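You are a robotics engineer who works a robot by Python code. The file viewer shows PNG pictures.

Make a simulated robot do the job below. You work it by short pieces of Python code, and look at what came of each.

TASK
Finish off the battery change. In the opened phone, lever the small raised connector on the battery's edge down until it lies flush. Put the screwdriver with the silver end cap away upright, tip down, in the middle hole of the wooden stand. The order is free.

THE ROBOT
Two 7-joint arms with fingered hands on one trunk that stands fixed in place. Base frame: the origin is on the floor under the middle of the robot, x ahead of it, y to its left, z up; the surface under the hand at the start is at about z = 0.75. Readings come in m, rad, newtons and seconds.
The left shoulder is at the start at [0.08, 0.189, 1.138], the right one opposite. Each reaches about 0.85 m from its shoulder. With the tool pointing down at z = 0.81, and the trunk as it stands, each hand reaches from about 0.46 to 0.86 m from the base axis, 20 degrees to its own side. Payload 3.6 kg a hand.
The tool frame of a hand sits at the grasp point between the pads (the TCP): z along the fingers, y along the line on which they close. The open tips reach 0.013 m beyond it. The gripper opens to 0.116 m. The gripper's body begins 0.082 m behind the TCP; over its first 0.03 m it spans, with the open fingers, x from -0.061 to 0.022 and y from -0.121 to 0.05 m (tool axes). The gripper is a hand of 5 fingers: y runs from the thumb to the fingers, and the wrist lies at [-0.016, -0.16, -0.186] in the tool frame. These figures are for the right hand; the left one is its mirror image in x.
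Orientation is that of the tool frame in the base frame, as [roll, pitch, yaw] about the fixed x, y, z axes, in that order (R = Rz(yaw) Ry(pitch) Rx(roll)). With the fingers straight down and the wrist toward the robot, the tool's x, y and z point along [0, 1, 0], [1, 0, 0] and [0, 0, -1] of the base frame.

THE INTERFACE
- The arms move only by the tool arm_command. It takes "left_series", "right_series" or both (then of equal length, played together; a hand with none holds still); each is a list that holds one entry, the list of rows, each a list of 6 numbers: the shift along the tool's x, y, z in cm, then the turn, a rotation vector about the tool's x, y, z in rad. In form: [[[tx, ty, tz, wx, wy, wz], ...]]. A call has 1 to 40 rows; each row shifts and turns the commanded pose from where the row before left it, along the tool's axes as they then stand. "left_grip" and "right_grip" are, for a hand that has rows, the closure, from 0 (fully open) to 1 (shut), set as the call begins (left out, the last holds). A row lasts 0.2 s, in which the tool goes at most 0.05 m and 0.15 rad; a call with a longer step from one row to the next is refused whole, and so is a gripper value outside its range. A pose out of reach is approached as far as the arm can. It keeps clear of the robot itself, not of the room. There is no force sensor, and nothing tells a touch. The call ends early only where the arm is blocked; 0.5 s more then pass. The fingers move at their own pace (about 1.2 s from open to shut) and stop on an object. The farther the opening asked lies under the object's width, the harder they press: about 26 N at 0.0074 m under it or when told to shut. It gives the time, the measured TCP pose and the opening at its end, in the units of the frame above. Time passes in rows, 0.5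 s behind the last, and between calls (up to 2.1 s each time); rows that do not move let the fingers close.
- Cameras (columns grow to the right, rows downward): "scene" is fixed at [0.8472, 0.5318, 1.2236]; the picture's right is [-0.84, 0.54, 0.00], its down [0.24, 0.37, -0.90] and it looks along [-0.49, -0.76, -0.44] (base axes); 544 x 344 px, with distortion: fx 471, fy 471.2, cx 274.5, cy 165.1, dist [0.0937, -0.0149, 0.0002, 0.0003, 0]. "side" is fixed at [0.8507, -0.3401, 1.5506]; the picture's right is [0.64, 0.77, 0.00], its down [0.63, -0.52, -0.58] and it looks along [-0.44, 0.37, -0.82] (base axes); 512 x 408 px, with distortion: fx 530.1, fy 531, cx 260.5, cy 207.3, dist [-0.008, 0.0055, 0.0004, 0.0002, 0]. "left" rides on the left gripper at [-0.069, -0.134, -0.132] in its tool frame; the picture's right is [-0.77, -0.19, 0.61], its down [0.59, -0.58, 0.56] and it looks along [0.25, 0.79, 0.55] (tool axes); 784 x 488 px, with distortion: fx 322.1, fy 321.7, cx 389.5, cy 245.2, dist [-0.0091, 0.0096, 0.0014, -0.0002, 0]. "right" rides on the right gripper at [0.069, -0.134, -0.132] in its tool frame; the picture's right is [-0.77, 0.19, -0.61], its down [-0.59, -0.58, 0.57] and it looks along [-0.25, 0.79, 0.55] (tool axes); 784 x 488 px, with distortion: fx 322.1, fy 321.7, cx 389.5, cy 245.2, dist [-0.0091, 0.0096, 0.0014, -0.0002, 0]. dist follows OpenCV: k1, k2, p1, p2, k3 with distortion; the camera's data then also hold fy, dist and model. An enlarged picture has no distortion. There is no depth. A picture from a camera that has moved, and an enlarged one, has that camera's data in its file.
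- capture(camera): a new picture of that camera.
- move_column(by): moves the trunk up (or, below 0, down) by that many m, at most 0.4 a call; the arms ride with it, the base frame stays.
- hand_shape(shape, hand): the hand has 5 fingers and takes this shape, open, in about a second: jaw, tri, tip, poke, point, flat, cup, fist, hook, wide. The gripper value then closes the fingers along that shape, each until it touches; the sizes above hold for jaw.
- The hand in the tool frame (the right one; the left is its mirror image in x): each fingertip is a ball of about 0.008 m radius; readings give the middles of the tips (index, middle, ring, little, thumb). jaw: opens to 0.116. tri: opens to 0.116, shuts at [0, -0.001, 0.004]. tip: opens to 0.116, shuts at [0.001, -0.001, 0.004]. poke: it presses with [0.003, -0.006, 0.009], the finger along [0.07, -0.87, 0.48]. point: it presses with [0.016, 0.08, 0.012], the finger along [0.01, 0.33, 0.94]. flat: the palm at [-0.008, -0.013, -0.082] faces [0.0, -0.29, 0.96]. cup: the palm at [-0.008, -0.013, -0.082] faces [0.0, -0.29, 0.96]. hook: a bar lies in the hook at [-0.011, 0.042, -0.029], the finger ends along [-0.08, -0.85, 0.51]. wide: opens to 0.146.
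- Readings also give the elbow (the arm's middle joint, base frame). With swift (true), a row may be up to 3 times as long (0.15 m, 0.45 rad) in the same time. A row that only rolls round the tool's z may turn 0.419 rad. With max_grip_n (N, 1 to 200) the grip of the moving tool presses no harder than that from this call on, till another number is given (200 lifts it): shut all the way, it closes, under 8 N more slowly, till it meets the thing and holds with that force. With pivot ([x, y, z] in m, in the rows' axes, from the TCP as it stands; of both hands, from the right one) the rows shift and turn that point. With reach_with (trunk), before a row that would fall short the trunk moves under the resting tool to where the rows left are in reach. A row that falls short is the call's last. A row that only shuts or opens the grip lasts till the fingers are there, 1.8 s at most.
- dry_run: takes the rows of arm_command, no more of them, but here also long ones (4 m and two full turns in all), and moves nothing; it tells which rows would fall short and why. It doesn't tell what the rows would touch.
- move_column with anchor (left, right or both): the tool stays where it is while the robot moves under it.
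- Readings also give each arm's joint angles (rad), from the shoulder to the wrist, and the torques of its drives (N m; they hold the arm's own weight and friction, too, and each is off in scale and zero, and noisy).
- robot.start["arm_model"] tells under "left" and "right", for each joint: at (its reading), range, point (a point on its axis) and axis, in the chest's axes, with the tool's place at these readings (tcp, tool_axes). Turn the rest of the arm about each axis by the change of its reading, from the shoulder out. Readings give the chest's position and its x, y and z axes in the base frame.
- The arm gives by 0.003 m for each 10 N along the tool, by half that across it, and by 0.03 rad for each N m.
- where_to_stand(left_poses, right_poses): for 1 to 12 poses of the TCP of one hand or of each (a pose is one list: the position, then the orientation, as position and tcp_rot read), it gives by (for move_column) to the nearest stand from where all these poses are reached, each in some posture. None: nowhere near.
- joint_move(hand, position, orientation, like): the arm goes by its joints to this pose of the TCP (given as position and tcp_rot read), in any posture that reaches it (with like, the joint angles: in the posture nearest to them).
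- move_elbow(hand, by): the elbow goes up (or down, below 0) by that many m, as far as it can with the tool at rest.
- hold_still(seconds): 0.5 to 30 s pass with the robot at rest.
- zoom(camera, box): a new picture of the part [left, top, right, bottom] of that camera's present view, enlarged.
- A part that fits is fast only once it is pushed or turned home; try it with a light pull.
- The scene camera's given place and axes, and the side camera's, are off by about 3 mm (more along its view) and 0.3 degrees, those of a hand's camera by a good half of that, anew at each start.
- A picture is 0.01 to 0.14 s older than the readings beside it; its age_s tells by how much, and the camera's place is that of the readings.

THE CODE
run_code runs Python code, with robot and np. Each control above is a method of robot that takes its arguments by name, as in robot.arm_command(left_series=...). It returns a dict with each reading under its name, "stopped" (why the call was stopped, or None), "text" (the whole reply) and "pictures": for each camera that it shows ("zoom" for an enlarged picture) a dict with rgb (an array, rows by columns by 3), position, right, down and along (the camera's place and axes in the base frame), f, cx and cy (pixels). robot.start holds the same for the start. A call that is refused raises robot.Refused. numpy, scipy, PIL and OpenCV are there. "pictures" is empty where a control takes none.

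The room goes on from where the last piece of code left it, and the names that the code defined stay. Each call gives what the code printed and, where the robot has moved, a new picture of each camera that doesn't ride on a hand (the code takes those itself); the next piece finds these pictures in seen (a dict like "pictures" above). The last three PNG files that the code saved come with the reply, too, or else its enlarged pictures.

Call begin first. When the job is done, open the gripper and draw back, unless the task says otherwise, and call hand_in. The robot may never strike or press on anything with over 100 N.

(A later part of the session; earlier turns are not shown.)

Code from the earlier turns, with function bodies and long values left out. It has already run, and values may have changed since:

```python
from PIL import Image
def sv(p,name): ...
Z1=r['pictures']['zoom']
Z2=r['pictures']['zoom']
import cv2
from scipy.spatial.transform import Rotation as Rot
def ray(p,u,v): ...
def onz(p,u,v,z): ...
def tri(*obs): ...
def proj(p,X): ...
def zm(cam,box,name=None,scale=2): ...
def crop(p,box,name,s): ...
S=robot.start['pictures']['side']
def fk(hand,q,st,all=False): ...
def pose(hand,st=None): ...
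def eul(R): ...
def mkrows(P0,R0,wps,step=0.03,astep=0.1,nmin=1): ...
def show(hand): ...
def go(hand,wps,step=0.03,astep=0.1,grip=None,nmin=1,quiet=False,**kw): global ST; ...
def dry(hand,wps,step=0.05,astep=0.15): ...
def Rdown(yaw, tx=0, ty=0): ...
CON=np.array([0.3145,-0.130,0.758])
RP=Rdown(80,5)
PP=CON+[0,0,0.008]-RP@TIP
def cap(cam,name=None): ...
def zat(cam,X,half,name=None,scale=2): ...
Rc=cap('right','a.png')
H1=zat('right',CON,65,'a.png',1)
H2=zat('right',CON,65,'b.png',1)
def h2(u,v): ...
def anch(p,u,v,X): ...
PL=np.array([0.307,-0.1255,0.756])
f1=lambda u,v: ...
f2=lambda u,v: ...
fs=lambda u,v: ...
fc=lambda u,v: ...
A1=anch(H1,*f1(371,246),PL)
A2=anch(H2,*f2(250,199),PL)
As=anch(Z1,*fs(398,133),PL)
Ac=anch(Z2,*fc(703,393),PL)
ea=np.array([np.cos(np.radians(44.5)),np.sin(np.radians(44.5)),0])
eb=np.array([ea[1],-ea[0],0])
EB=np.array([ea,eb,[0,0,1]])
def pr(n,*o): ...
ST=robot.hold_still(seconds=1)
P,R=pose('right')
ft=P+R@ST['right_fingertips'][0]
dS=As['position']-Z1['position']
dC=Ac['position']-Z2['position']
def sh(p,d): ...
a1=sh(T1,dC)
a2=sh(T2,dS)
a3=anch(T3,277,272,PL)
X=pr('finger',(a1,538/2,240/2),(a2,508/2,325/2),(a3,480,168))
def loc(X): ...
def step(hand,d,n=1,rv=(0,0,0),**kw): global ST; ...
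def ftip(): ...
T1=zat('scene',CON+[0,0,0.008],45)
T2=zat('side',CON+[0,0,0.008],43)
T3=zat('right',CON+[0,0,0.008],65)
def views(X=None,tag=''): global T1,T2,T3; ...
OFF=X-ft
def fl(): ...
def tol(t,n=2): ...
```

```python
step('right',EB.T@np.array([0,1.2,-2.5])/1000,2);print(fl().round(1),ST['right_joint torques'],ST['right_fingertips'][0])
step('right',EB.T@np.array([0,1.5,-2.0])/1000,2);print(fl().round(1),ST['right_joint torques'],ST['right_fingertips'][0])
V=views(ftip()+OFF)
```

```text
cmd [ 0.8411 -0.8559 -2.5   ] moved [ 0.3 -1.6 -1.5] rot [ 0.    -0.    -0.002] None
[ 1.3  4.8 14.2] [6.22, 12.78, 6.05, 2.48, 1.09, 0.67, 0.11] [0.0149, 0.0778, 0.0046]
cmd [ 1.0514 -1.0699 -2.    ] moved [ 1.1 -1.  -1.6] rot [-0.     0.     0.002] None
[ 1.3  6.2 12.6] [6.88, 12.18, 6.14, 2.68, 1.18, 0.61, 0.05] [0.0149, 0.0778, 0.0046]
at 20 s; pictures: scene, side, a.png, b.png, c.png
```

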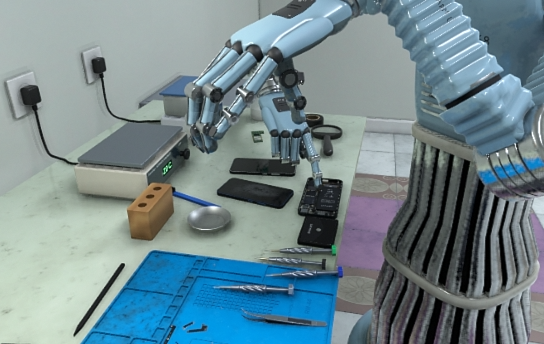

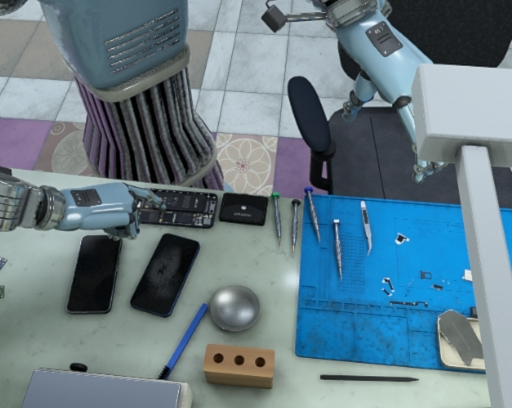

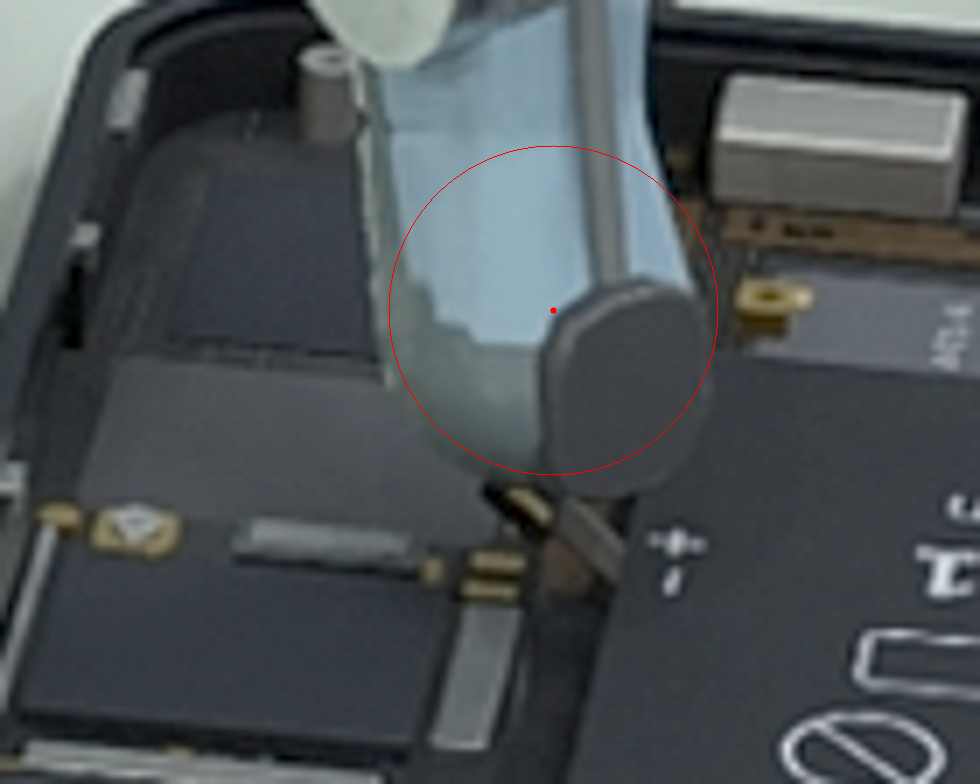

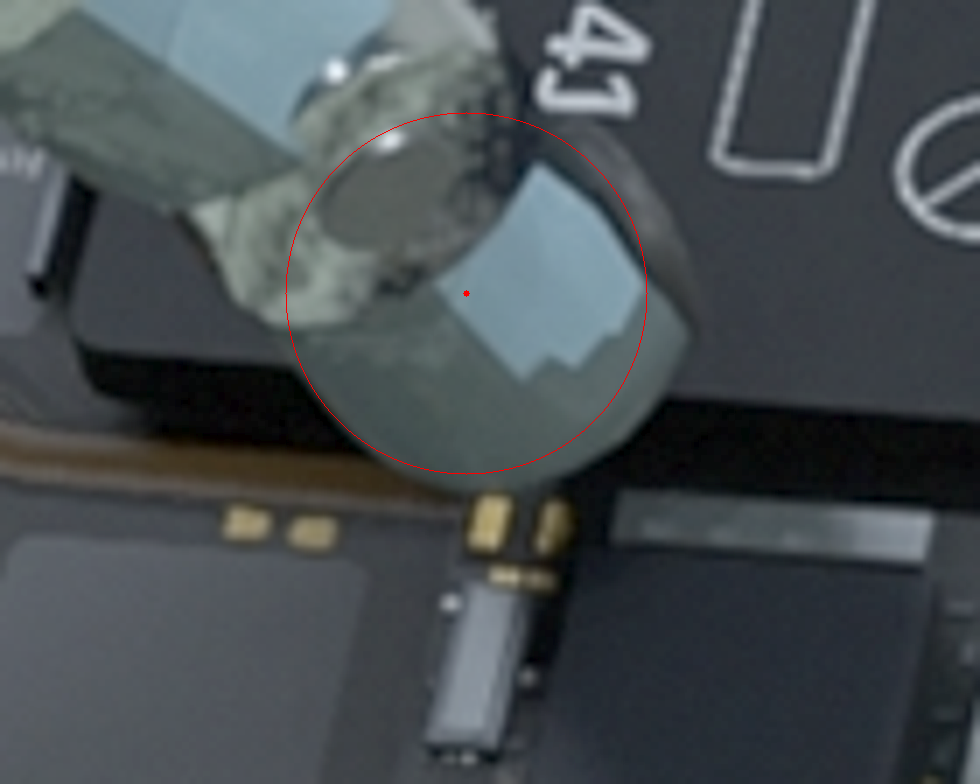

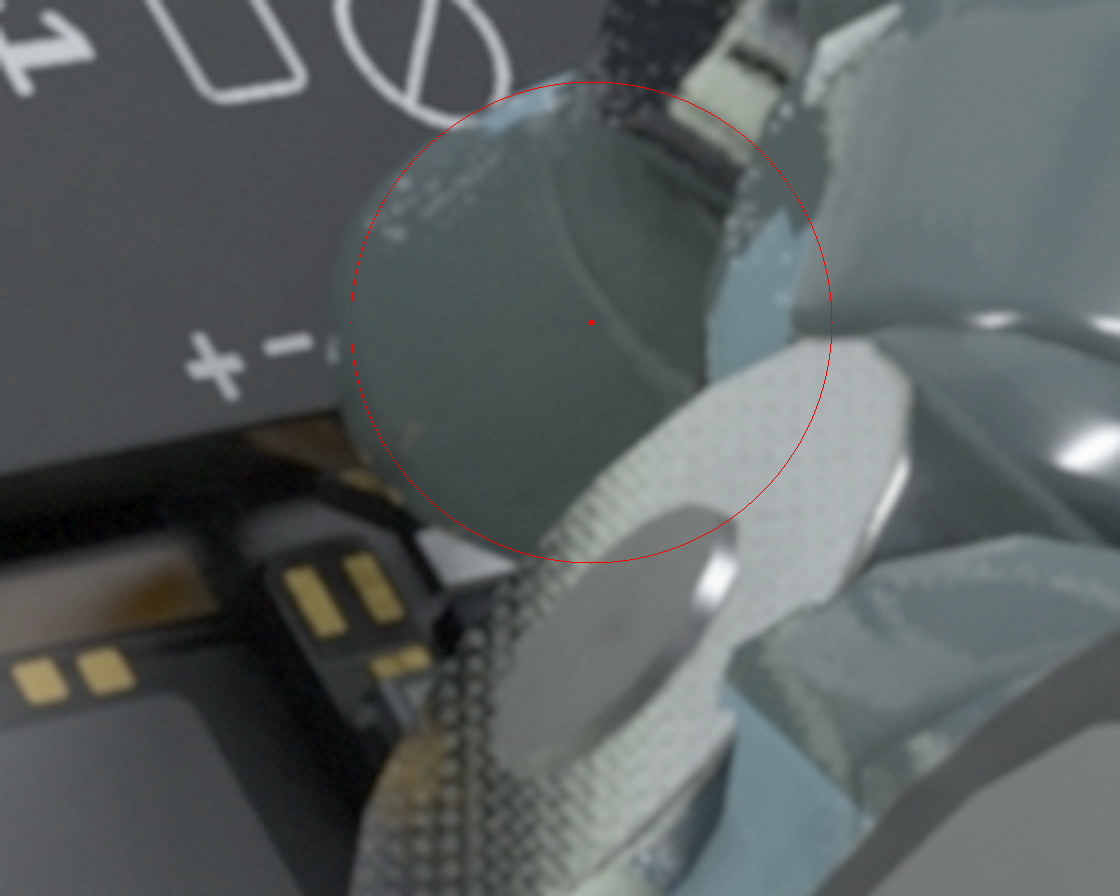

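```python
step('right',EB.T@np.array([0,1.3,-2.0])/1000,2);print(fl().round(1),ST['right_joint torques'],ST['right_fingertips'][0])
step('right',EB.T@np.array([0,0.6,-1.7])/1000,2);print(fl().round(1),ST['right_joint torques'],ST['right_fingertips'][0])
V=views(ftip()+OFF)
```

```text
cmd [ 0.9112 -0.9272 -2.    ] moved [ 2.6  0.7 -1.9] rot [0. 0. 0.] None
[ 3.6  7.5 10.7] [6.53, 12.24, 5.97, 2.75, 1.16, 0.58, 0.04] [0.0149, 0.0778, 0.0046]
cmd [ 0.4205 -0.428  -1.7   ] moved [-0.1 -0.2 -1.9] rot [0. 0. 0.] None
[3.4 7.6 8.8] [6.36, 12.31, 5.86, 2.33, 1.17, 0.58, 0.05] [0.0149, 0.0778, 0.0046]
at 22 s; pictures: scene, side, a.png, b.png, c.png
```

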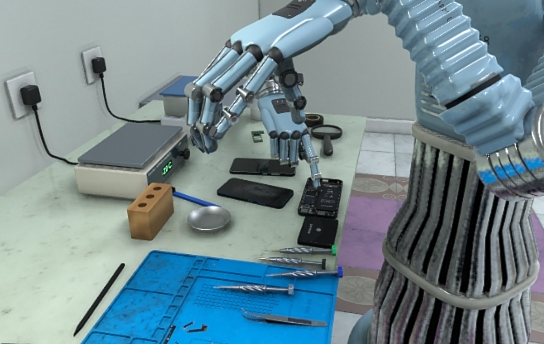

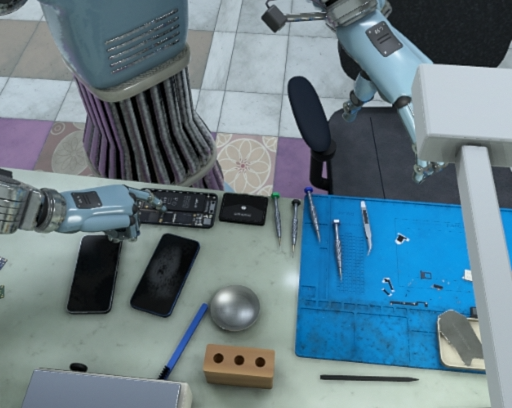

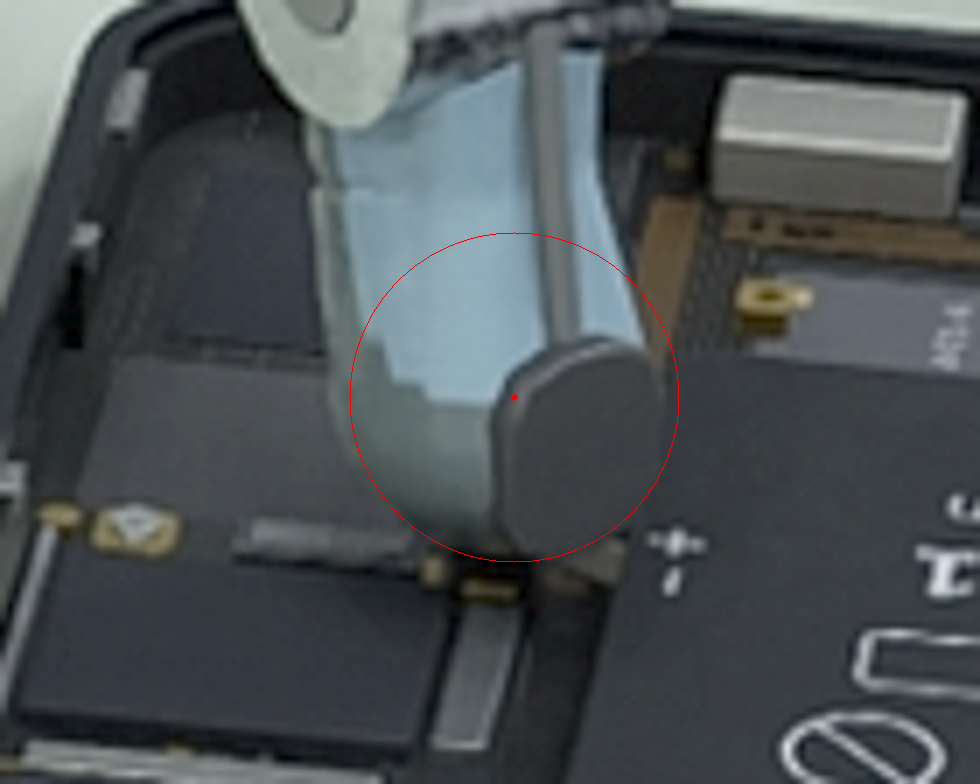

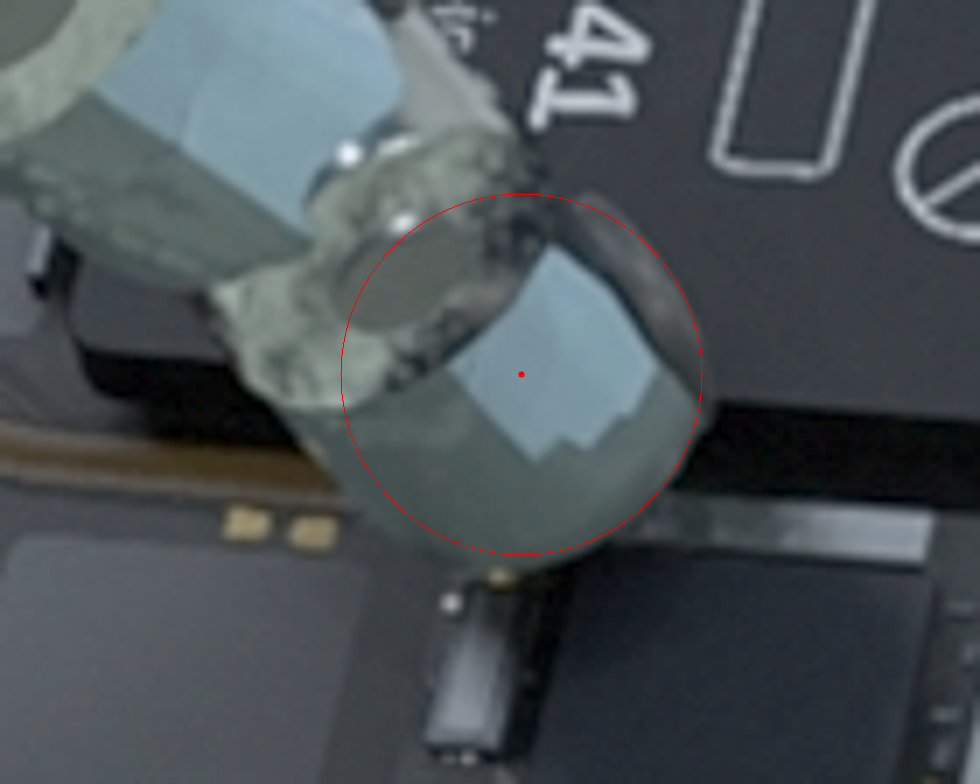

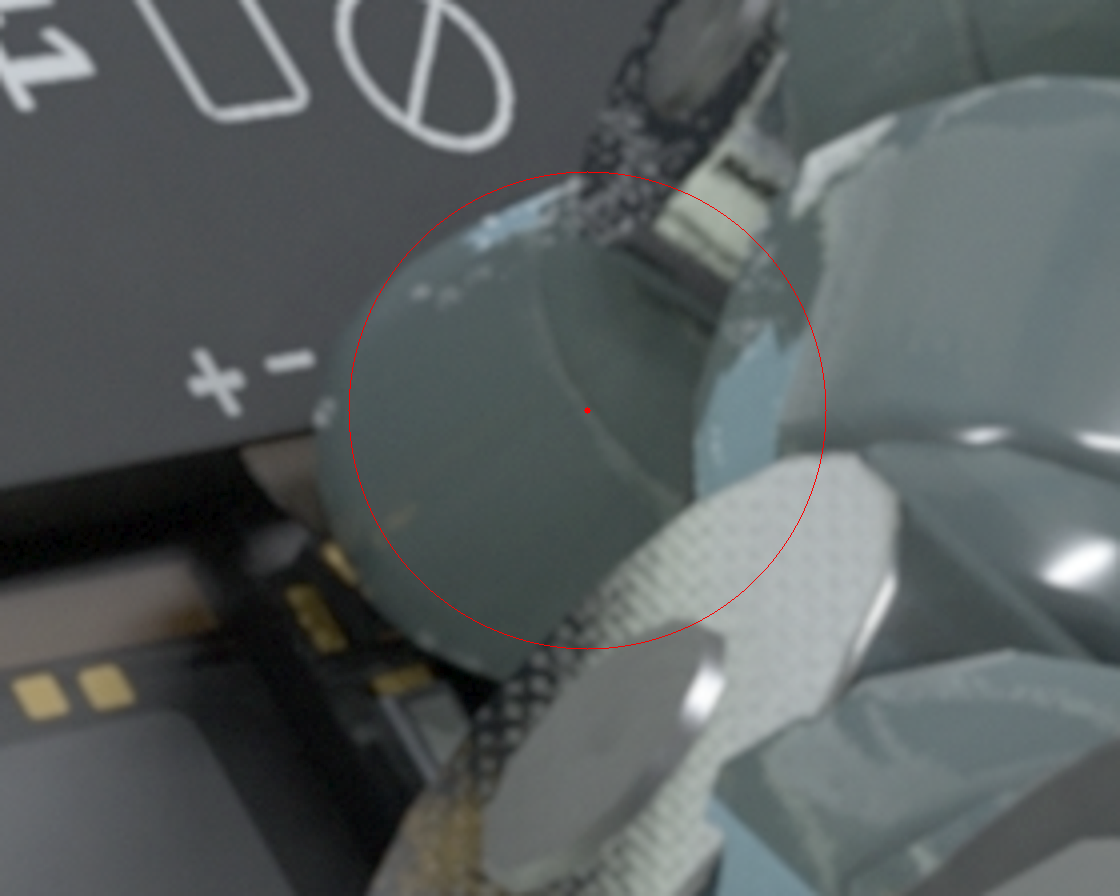

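```python
def jac(hand):
    P,R,pts=fk(hand,ST[hand+'_joint angles'],ST,True);q=np.array(ST[hand+'_joint angles']);J=[]
    tp=np.array(ST[hand+'_fingertips'][0])
    for i in range(7):
        dq=q.copy();dq[i]+=1e-4;P2,R2=fk(hand,dq,ST);J.append((P2+R2@tp-P-R@tp)/1e-4)
    return np.array(J)
print('torque per N down',-jac('right')[:,2])
for k in range(2):
    step('right',[0,0,-0.0015],2);print(fl().round(1),ST['right_joint torques'],ST['right_fingertips'][0])
V=views(ftip()+OFF)
```

```text
torque per N down [-0.2442  0.0645 -0.245  -0.205  -0.1744 -0.0835 -0.0212]
cmd [ 0.   0.  -1.5] moved [-0.9  0.9 -0.7] rot [0. 0. 0.] None
[3.4 6.3 8.1] [5.66, 12.5, 5.89, 2.5, 1.09, 0.62, -0.02] [0.0149, 0.0778, 0.0046]
cmd [ 0.   0.  -1.5] moved [ 0.3 -2.1 -1.3] rot [ 0.001  0.002 -0.002] None
[2.2 8.1 6.9] [5.12, 13.84, 5.93, 3.07, 1.01, 0.54, 0.06] [0.0149, 0.0778, 0.0046]
at 23 s; pictures: scene, side, a.png, b.png, c.png
```

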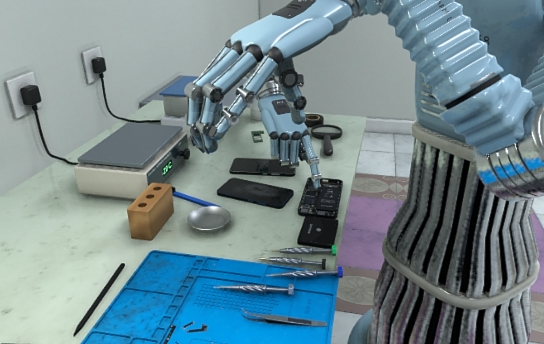

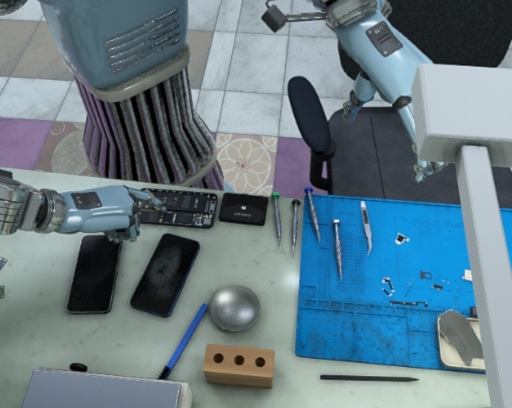

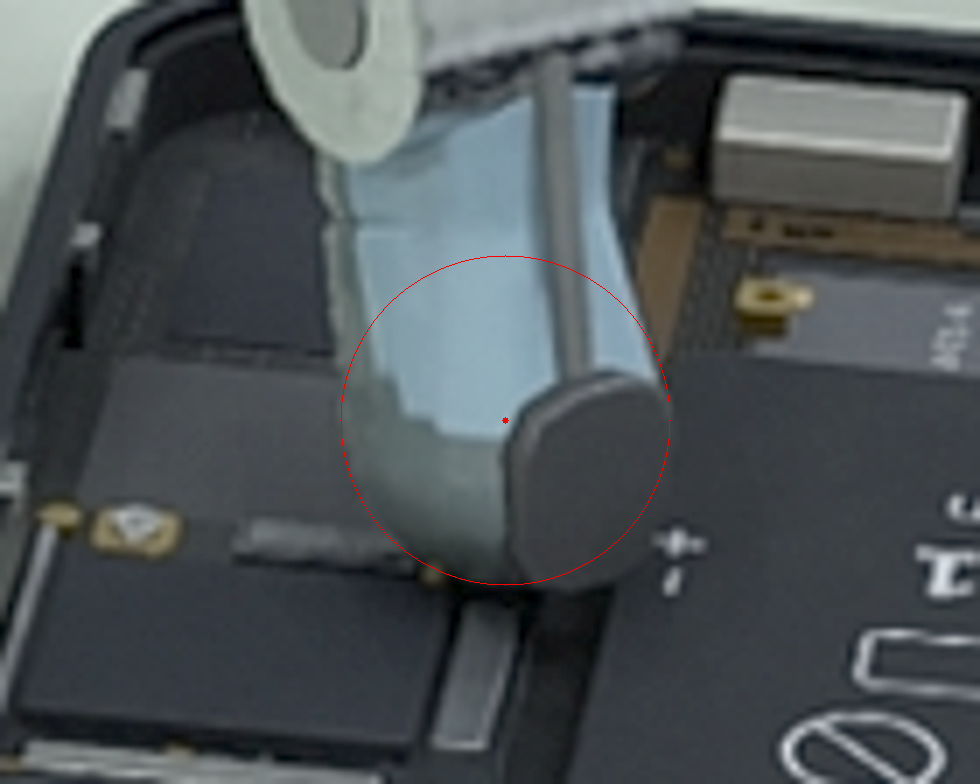

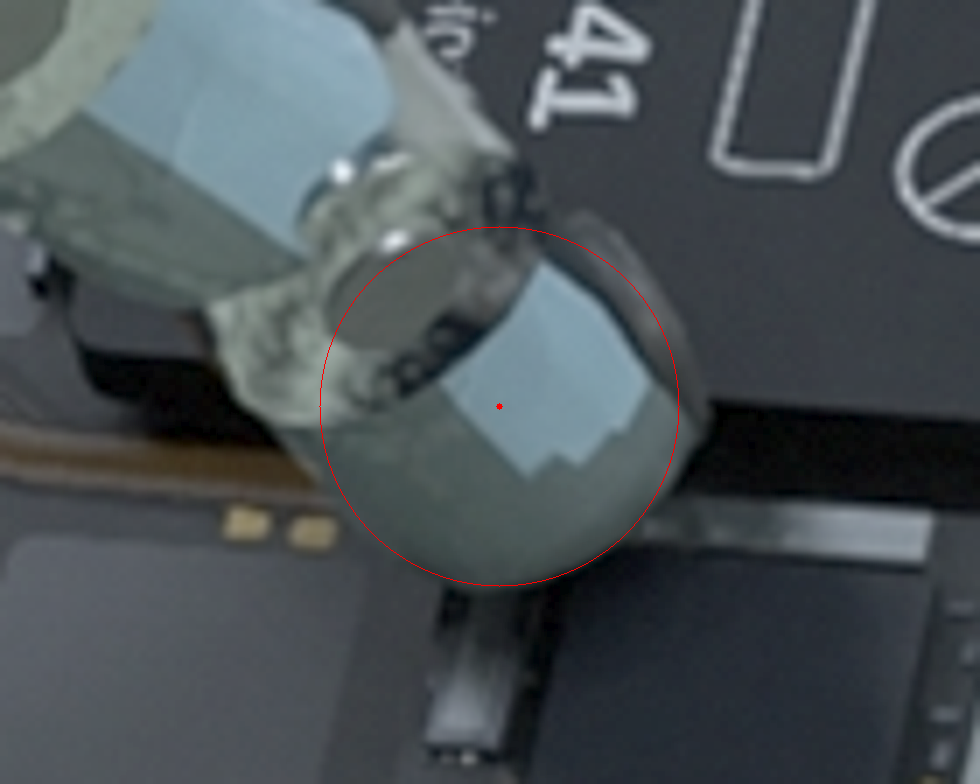

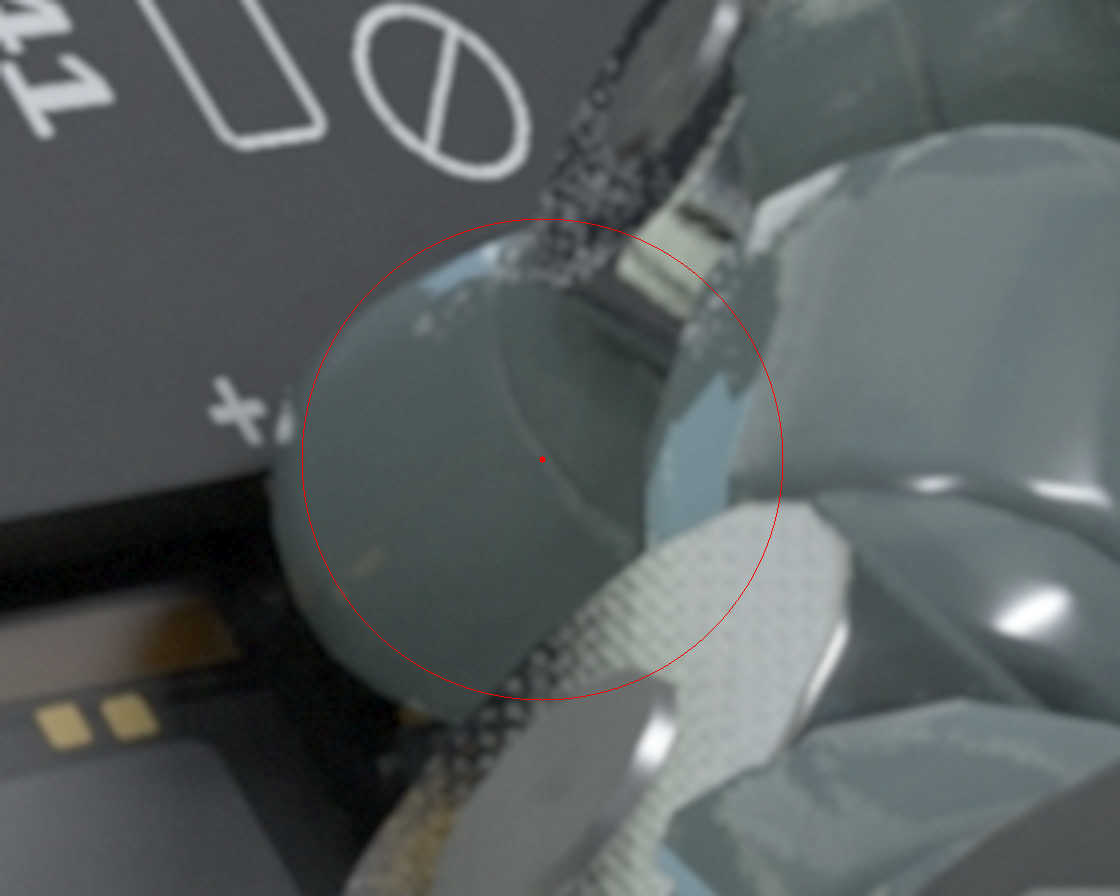

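```python
for k in range(2):
    step('right',[0,0,-0.001],2);print(fl().round(1),ST['right_joint torques'],ST['right_fingertips'][0])
ST=robot.hold_still(seconds=0.5);print(fl().round(1),ST['right_joint torques'],ST['right_fingertips'][0])
step('right',[0,0,0.008],3);print(fl().round(1),ST['right_joint torques'])
step('right',[0,0,0.02],3);print(fl().round(1),ST['right_joint torques'])
ST=robot.hold_still(seconds=1)
V=views()
```

```text
cmd [ 0.  0. -1.] moved [ 0.5 -0.2 -0.5] rot [ 0.001 -0.    -0.   ] None
[1.5 8.2 7.3] [4.54, 12.31, 5.5, 2.71, 0.87, 0.44, -0.02] [0.0158, 0.0772, 0.0039]
cmd [ 0.  0. -1.] moved [-1.1  0.6 -2.6] rot [0.005 0.001 0.003] None
[1.  7.5 5. ] [5.7, 12.74, 5.66, 2.29, 0.55, 0.46, 0.01] [0.0152, 0.0768, 0.004]
[1.3 7.5 4.8] [5.35, 12.75, 5.53, 1.92, 0.54, 0.43, -0.02] [0.0152, 0.0768, 0.004]
cmd [0. 0. 8.] moved [-0.2 -1.   8.1] rot [-0.006 -0.002  0.001] None
[ 0.5  7.9 11.3] [5.82, 13.67, 6.23, 2.96, 1.15, 0.6, 0.13]
cmd [ 0.  0. 20.] moved [ 1.1  0.3 19. ] rot [ 0.    -0.    -0.002] None
[ 1.6  8.5 30.3] [6.55, 13.41, 6.17, 2.82, 1.23, 0.57, 0.1]
at 28 s; pictures: scene, side, a.png, b.png, c.png
```

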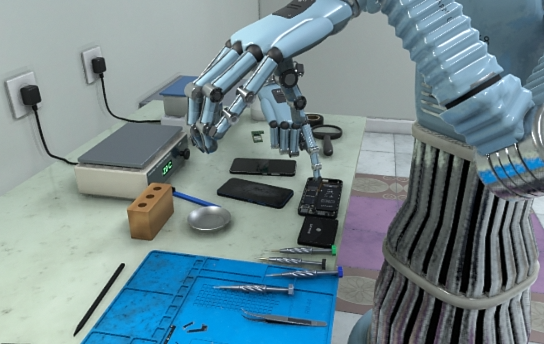

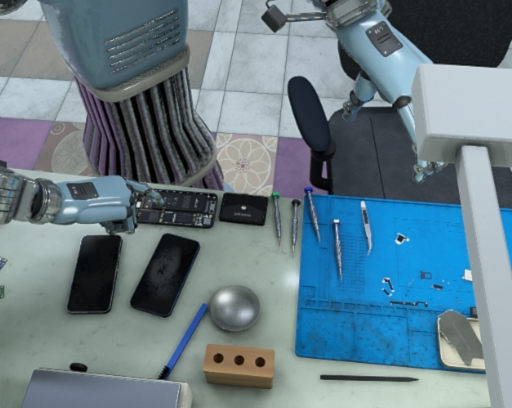

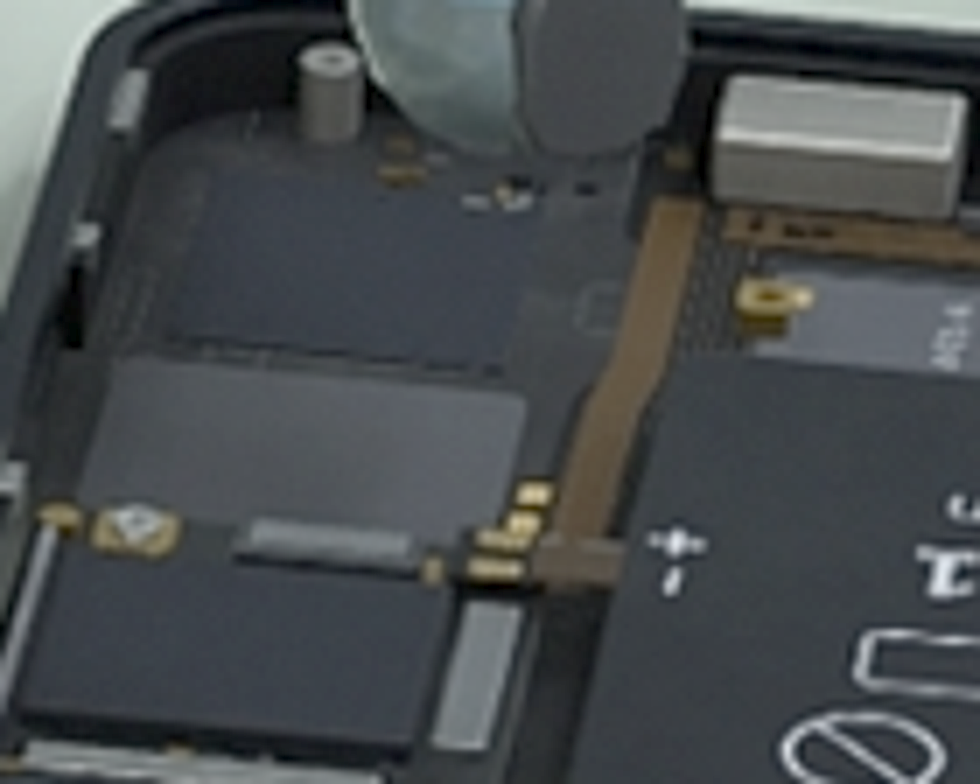

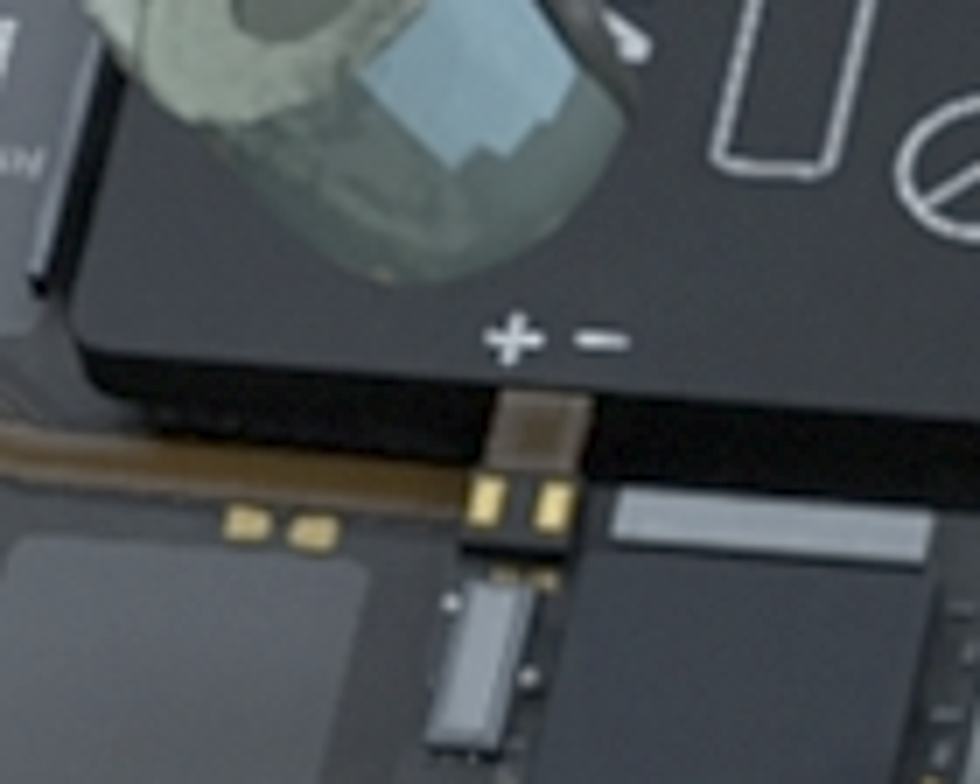

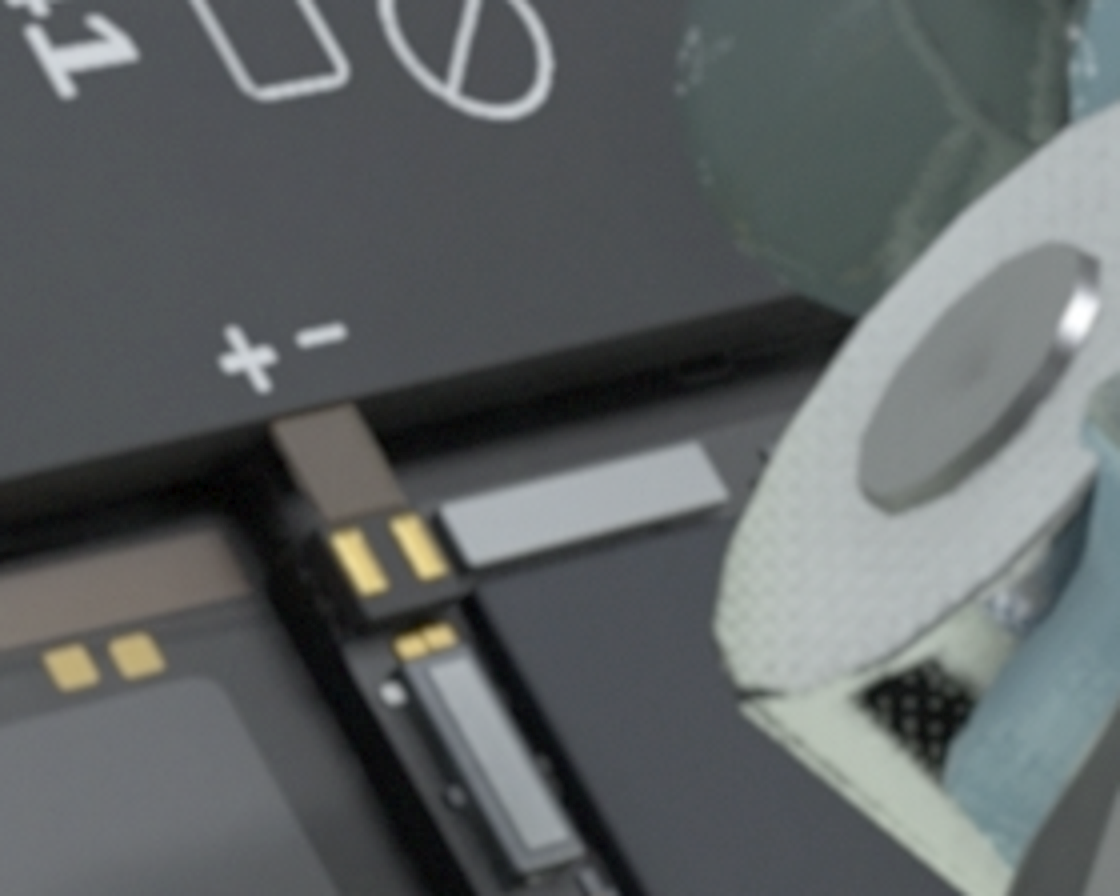

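```python
def vv(i,u,v):
    p,x0,y0,s=V[i];return (x0+(u+.5)/s-.5,y0+(v+.5)/s-.5)
B=[anch(V[0][0],*vv(0,677,542),PL),anch(V[1][0],*vv(1,514,338),PL),anch(V[2][0],*vv(2,248,359),PL)]
pr('goldA',(B[0],*vv(0,504,538)),(B[1],*vv(1,485,500)),(B[2],*vv(2,359,562)))
pr('goldB',(B[0],*vv(0,497,568)),(B[1],*vv(1,553,506)),(B[2],*vv(2,419,547)))
pr('hingeA',(B[0],*vv(0,624,541)),(B[1],*vv(1,503,391)),(B[2],*vv(2,272,426)))
pr('hingeB',(B[0],*vv(0,614,585)),(B[1],*vv(1,593,397)),(B[2],*vv(2,354,405)))
pr('flexendA',(B[0],*vv(0,540,537)),(B[1],*vv(1,482,468)),(B[2],*vv(2,325,527)))
pr('flexendB',(B[0],*vv(0,527,580)),(B[1],*vv(1,577,474)),(B[2],*vv(2,408,505)))
```

```text
goldA [ 0.3132 -0.1311  0.7555] local mm [ 0.4  8.3 -0.5] [0.0, 0.0, 0.0]
goldB [ 0.3153 -0.129   0.7555] local mm [ 3.5  8.3 -0.5] [0.0001, 0.0, 0.0001]
hingeA [ 0.3087 -0.1274  0.7556] local mm [-0.1  2.6 -0.4] [0.0001, 0.0001, 0.0001]
hingeB [ 0.3116 -0.1244  0.7556] local mm [ 4.   2.5 -0.4] [0.0, 0.0, 0.0]
flexendA [ 0.3116 -0.1303  0.7554] local mm [-0.1  6.7 -0.6] [0.0, 0.0, 0.0001]
flexendB [ 0.3146 -0.1273  0.7554] local mm [ 4.2  6.6 -0.6] [0.0001, 0.0001, 0.0]
at 28 s; pictures: none, as the robot has not moved
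```

```python
go('right',[(PP+[0.05,0,0.16],RP)])
print('armrest',tri((S,297,80),(Rc,257,73)),tri((S,325,148),(Rc,328,162)))
Rc2=cap('right','a.png')
for z in (0.6,0.7,0.8,0.9): print(z,onz(S,480,55,z),onz(S,345,50,z),proj(Rc,onz(S,345,50,z)))
Pl,Rl=pose('left')
dry('left',[(np.array([0.56,0.33,1.07]),Rdown(10))])
```

```text
right P [ 0.3652 -0.2074  0.9383] rpy [-3.056 -0.002  2.97 ] w 0.0001 q [0.171, 1.539, 0.023, 2.169, 2.121, -1.098, -0.867] elb [0.109, -0.4995, 1.1219] stop None
  err [-0.0006  0.0011  0.0009] [0.002  0.0017 0.0029]
armrest (array([0.0779, 0.4206, 0.6   ]), [0.0006, 0.0006]) (array([0.296 , 0.3167, 0.584 ]), [0.0074, 0.0074])
0.6 [0.3227 0.8771 0.6   ] [0.0717 0.6045 0.6   ] [282.0418  47.2388]
0.7 [0.3782 0.749  0.7   ] [0.1536 0.5051 0.7   ] [317.2411  45.9073]
0.8 [0.4338 0.621  0.8   ] [0.2356 0.4058 0.8   ] [363.4714  44.1693]
0.9 [0.4893 0.493  0.9   ] [0.3175 0.3064 0.9   ] [426.8846  41.8306]
every row is in reach
left fingertips at the last pose, as now bent (base frame): [[0.626, 0.332, 1.065], [0.622, 0.351, 1.065], [0.619, 0.369, 1.07], [0.616, 0.385, 1.09], [0.493, 0.318, 1.066]]
at 29 s; pictures: scene, side, a.png
```

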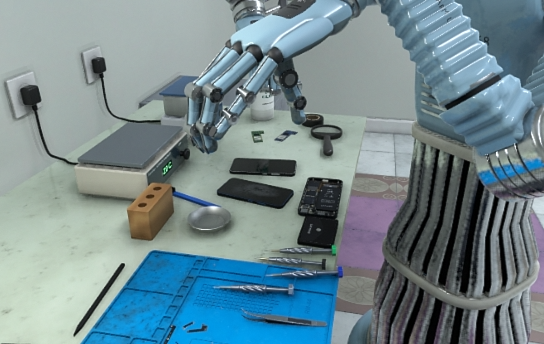

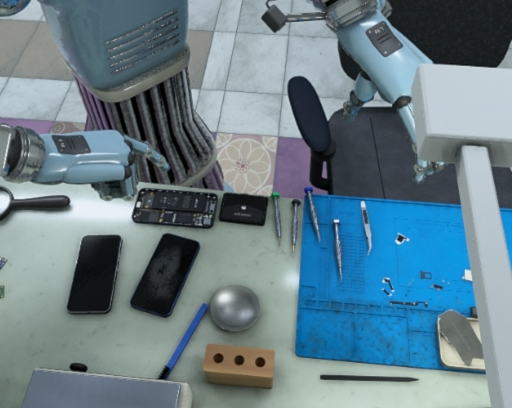

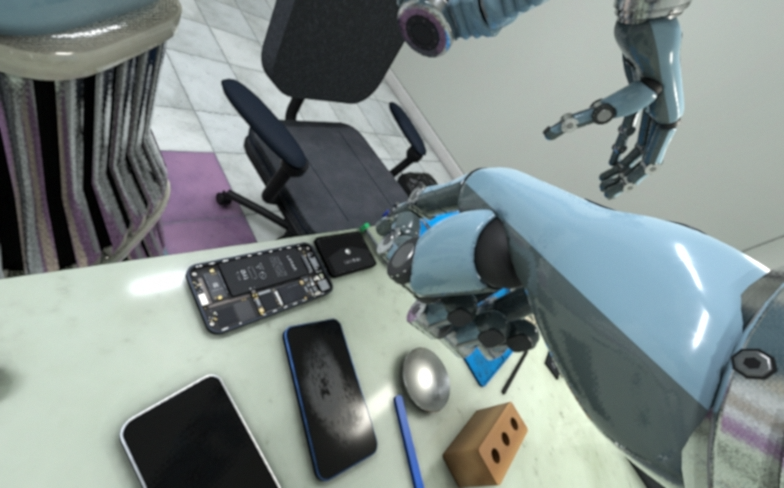

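```python
go('left',[(np.array([0.55,0.33,1.03]),Rdown(5))])
ST=robot.hand_shape(shape='tri',hand='right')
sd_tip=np.array([0.6236,0.0213,0.757]);sd_cap=np.array([0.5337,0.0954,0.7625])
u=(sd_cap-sd_tip)/np.linalg.norm(sd_cap-sd_tip);yaw=np.degrees(np.arctan2(u[1],u[0]))-90;print(u,yaw)
RG=Rdown(yaw);G=sd_tip+u*0.063;G[2]=0.768
HOLE=np.array([0.6351,-0.2007,0.8077])
def Rup(zyaw,tilt=0):
    a=np.radians(zyaw);z=np.array([np.cos(a),np.sin(a),0]);x=np.array([0,0,1.]);return np.c_[x,np.cross(z,x),z]
for zy in (0,20,40,60):
    RI=Rup(zy);print(zy,'wrist',HOLE+[0,0,0.04]+RI@[-0.016,-0.16,-0.186])
    dry('right',[(G+[0,0,0.15],RG),(G,RG),(G+[0,0,0.15],RG),(HOLE+[-0.03,0,0.15],RI),(HOLE+[0,0,0.04],RI)])
```

```text
left P [0.5497 0.3299 1.0293] rpy [3.139 0.008 1.66 ] w 0.116 q [0.611, 1.084, 0.155, 2.077, 0.892, -1.639, 0.572] elb [0.2088, 0.4503, 1.0251] stop None
  err [-0.0003 -0.0001 -0.0007] [-0.0077 -0.0033  0.0019]
[-0.7708  0.6353  0.0472] 50.502975567487056
0 wrist [ 0.4491 -0.0407  0.8317]
right hand would fall short: row 5 (row 5: joint 7 at its end (1 is at the shoulder); short by 0.013 m and 0.0 rad; another posture of the arm reaches the last pose; with reach_with the robot looks for a place from which the rows are in reach)
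right fingertips at the last pose, as now bent (base frame): [[0.64, -0.27, 0.859], [0.64, -0.265, 0.84], [0.582, -0.174, 0.824], [0.574, -0.173, 0.812], [0.641, -0.142, 0.85]]
20 wrist [ 0.4056 -0.114   0.8317]
every row is in reach
right fingertips at the last pose, as now bent (base frame): [[0.662, -0.263, 0.859], [0.661, -0.261, 0.84], [0.575, -0.194, 0.825], [0.568, -0.196, 0.813], [0.619, -0.143, 0.85]]
40 wrist [ 0.3898 -0.1977  0.8317]
every row is in reach
right fingertips at the last pose, as now bent (base frame): [[0.681, -0.25, 0.859], [0.679, -0.248, 0.84], [0.576, -0.215, 0.825], [0.569, -0.219, 0.813], [0.599, -0.151, 0.85]]
60 wrist [ 0.4035 -0.2818  0.8317]
every row is in reach
right fingertips at the last pose, as now bent (base frame): [[0.695, -0.232, 0.859], [0.693, -0.231, 0.84], [0.583, -0.234, 0.824], [0.579, -0.241, 0.813], [0.582, -0.166, 0.849]]
at 33 s; pictures: scene, side
```

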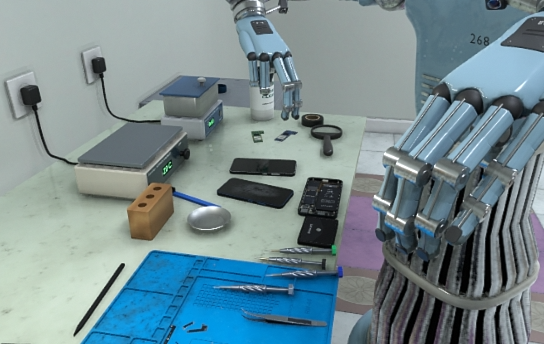

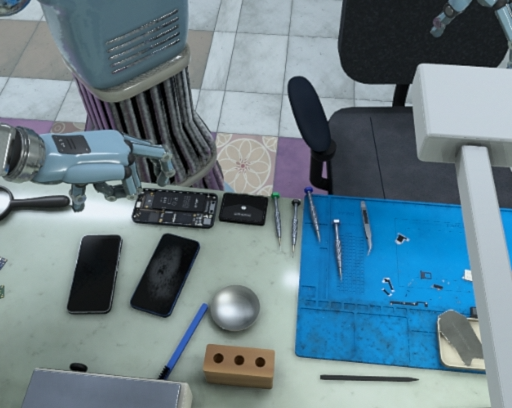

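```python
ST=robot.hand_shape(shape='tip',hand='right')
PHI=35
def Ry(d): return Rot.from_euler('y',d,degrees=True).as_matrix()
RG=Rdown(yaw)@Ry(-PHI);print('axis in tool',RG.T@u,'down in tool',RG.T@[0,0,-1])
G=sd_tip+u*0.070;G[2]=0.767
print('wrist',G+RG@[-0.016,-0.16,-0.186],'cam',G+RG@[0.069,-0.134,-0.132])
for zy in (20,40,60):
    RI=Rup(zy)@Ry(-PHI);print(zy,'wrist',HOLE+[0,0,0.025]+RI@[-0.016,-0.16,-0.186])
    dry('right',[(G+[0,0,0.15],RG),(G,RG),(G+[0,0,0.15],RG),(HOLE+[-0.03,0,0.15],RI),(HOLE+[0,0,0.025],RI)])
for g in (0.5,0.7,0.8,0.9,0.72):
    ST=robot.arm_command(right_series=[[[0]*6]*3],right_grip=g);print(g,ST['right_width'],ST['right_fingertips'])
```

```text
axis in tool [ 0.7912  0.     -0.6116] down in tool [0.5736 0.     0.8192]
wrist [0.3957 0.0018 0.9285] cam [0.3824 0.0465 0.8356]
20 wrist [ 0.4286 -0.1056  0.9263]
every row is in reach
right fingertips at the last pose, as now bent (base frame): [[0.661, -0.264, 0.832], [0.595, -0.197, 0.847], [0.573, -0.197, 0.843], [0.559, -0.2, 0.839], [0.615, -0.139, 0.832]]
40 wrist [ 0.4085 -0.182   0.9263]
every row is in reach
right fingertips at the last pose, as now bent (base frame): [[0.681, -0.251, 0.832], [0.596, -0.211, 0.847], [0.575, -0.218, 0.844], [0.562, -0.226, 0.839], [0.595, -0.15, 0.832]]
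60 wrist [ 0.4158 -0.2606  0.9263]
every row is in reach
right fingertips at the last pose, as now bent (base frame): [[0.694, -0.233, 0.832], [0.601, -0.224, 0.847], [0.584, -0.238, 0.844], [0.575, -0.249, 0.839], [0.579, -0.167, 0.832]]
0.5 0.0584 [[-0.0001, 0.0373, 0.0049], [-0.0103, -0.0198, -0.0406], [-0.0247, -0.0255, -0.0506], [-0.0368, -0.0287, -0.0591], [0.0003, -0.0387, 0.0052]]
0.7 0.0351 [[0.0002, 0.0252, 0.0048], [-0.0092, -0.0194, -0.0421], [-0.0259, -0.0264, -0.0511], [-0.0368, -0.0287, -0.0591], [0.0009, -0.0265, 0.0043]]
0.8 0.0159 [[-0.0002, 0.0186, 0.0052], [-0.0096, -0.0214, -0.0405], [-0.025, -0.0271, -0.0511], [-0.0368, -0.0287, -0.0591], [0.0009, -0.019, 0.0055]]
0.9 0.0132 [[0.0002, 0.0149, 0.0044], [-0.0096, -0.0214, -0.0405], [-0.025, -0.0271, -0.0511], [-0.0368, -0.0287, -0.0591], [0.0015, -0.0149, 0.0039]]
0.72 0.0342 [[0.0004, 0.0246, 0.0047], [-0.0108, -0.0188, -0.041], [-0.025, -0.0271, -0.0511], [-0.0368, -0.0287, -0.0591], [0.0007, -0.026, 0.0043]]
at 41 s; pictures: scene, side
```

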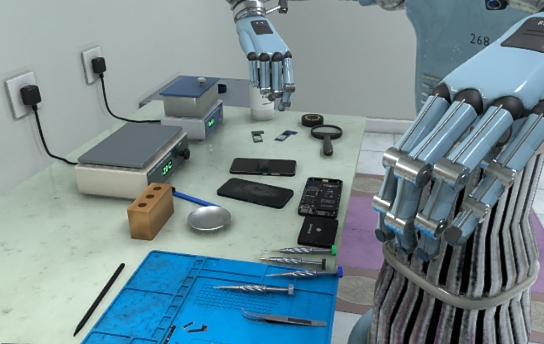

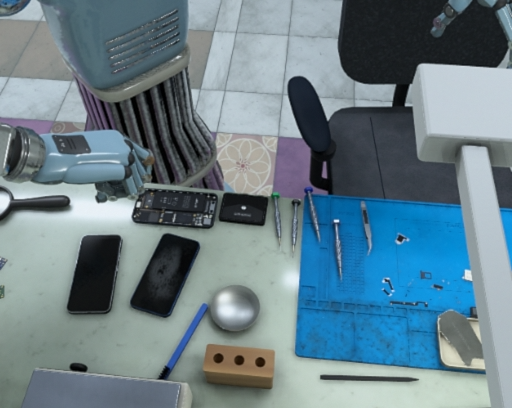

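```python
PIN=np.array([0.0006,0,0.0047])
GP=sd_tip+u*0.070
print(GP)
go('right',[(GP+[0,0,0.15]-RG@PIN,RG),(GP+[0,0,0.05]-RG@PIN,RG)],grip=0.75)
ST=robot.hold_still(seconds=0.5);show('right');print(ST['right_fingertips'])
K1=zat('right',GP,120,'a.png',1);K2=zat('scene',GP+[0,0,0.02],55,'b.png');K3=zat('side',GP+[0,0,0.02],55,'c.png')
print(proj(K1,sd_tip),proj(K1,sd_cap),proj(K1,GP))
```

```text
[0.5696 0.0658 0.7603]
right P [0.5718 0.0632 0.8153] rpy [-3.132  0.613  2.453] w 0.0276 q [0.951, 0.501, -1.056, 1.874, 0.115, -1.183, 0.325] elb [0.3169, -0.2739, 0.9513] stop None
  err [ 0.0039 -0.004   0.0008] [-0.0074  0.0033 -0.0048]
right P [0.5718 0.0633 0.8154] rpy [-3.132  0.613  2.453] w 0.0276 q [0.953, 0.501, -1.056, 1.874, 0.115, -1.185, 0.325] elb [0.3169, -0.2739, 0.9513] stop None
[[-0.0003, 0.0216, 0.0036], [-0.0096, -0.021, -0.0419], [-0.0261, -0.0267, -0.0503], [-0.0368, -0.0287, -0.0591], [0.0011, -0.0232, 0.0048]]
[503.1474 449.2307] [297.9928  64.5366] [394.4556 245.4181]
at 46 s; pictures: scene, side, a.png, b.png, c.png
```

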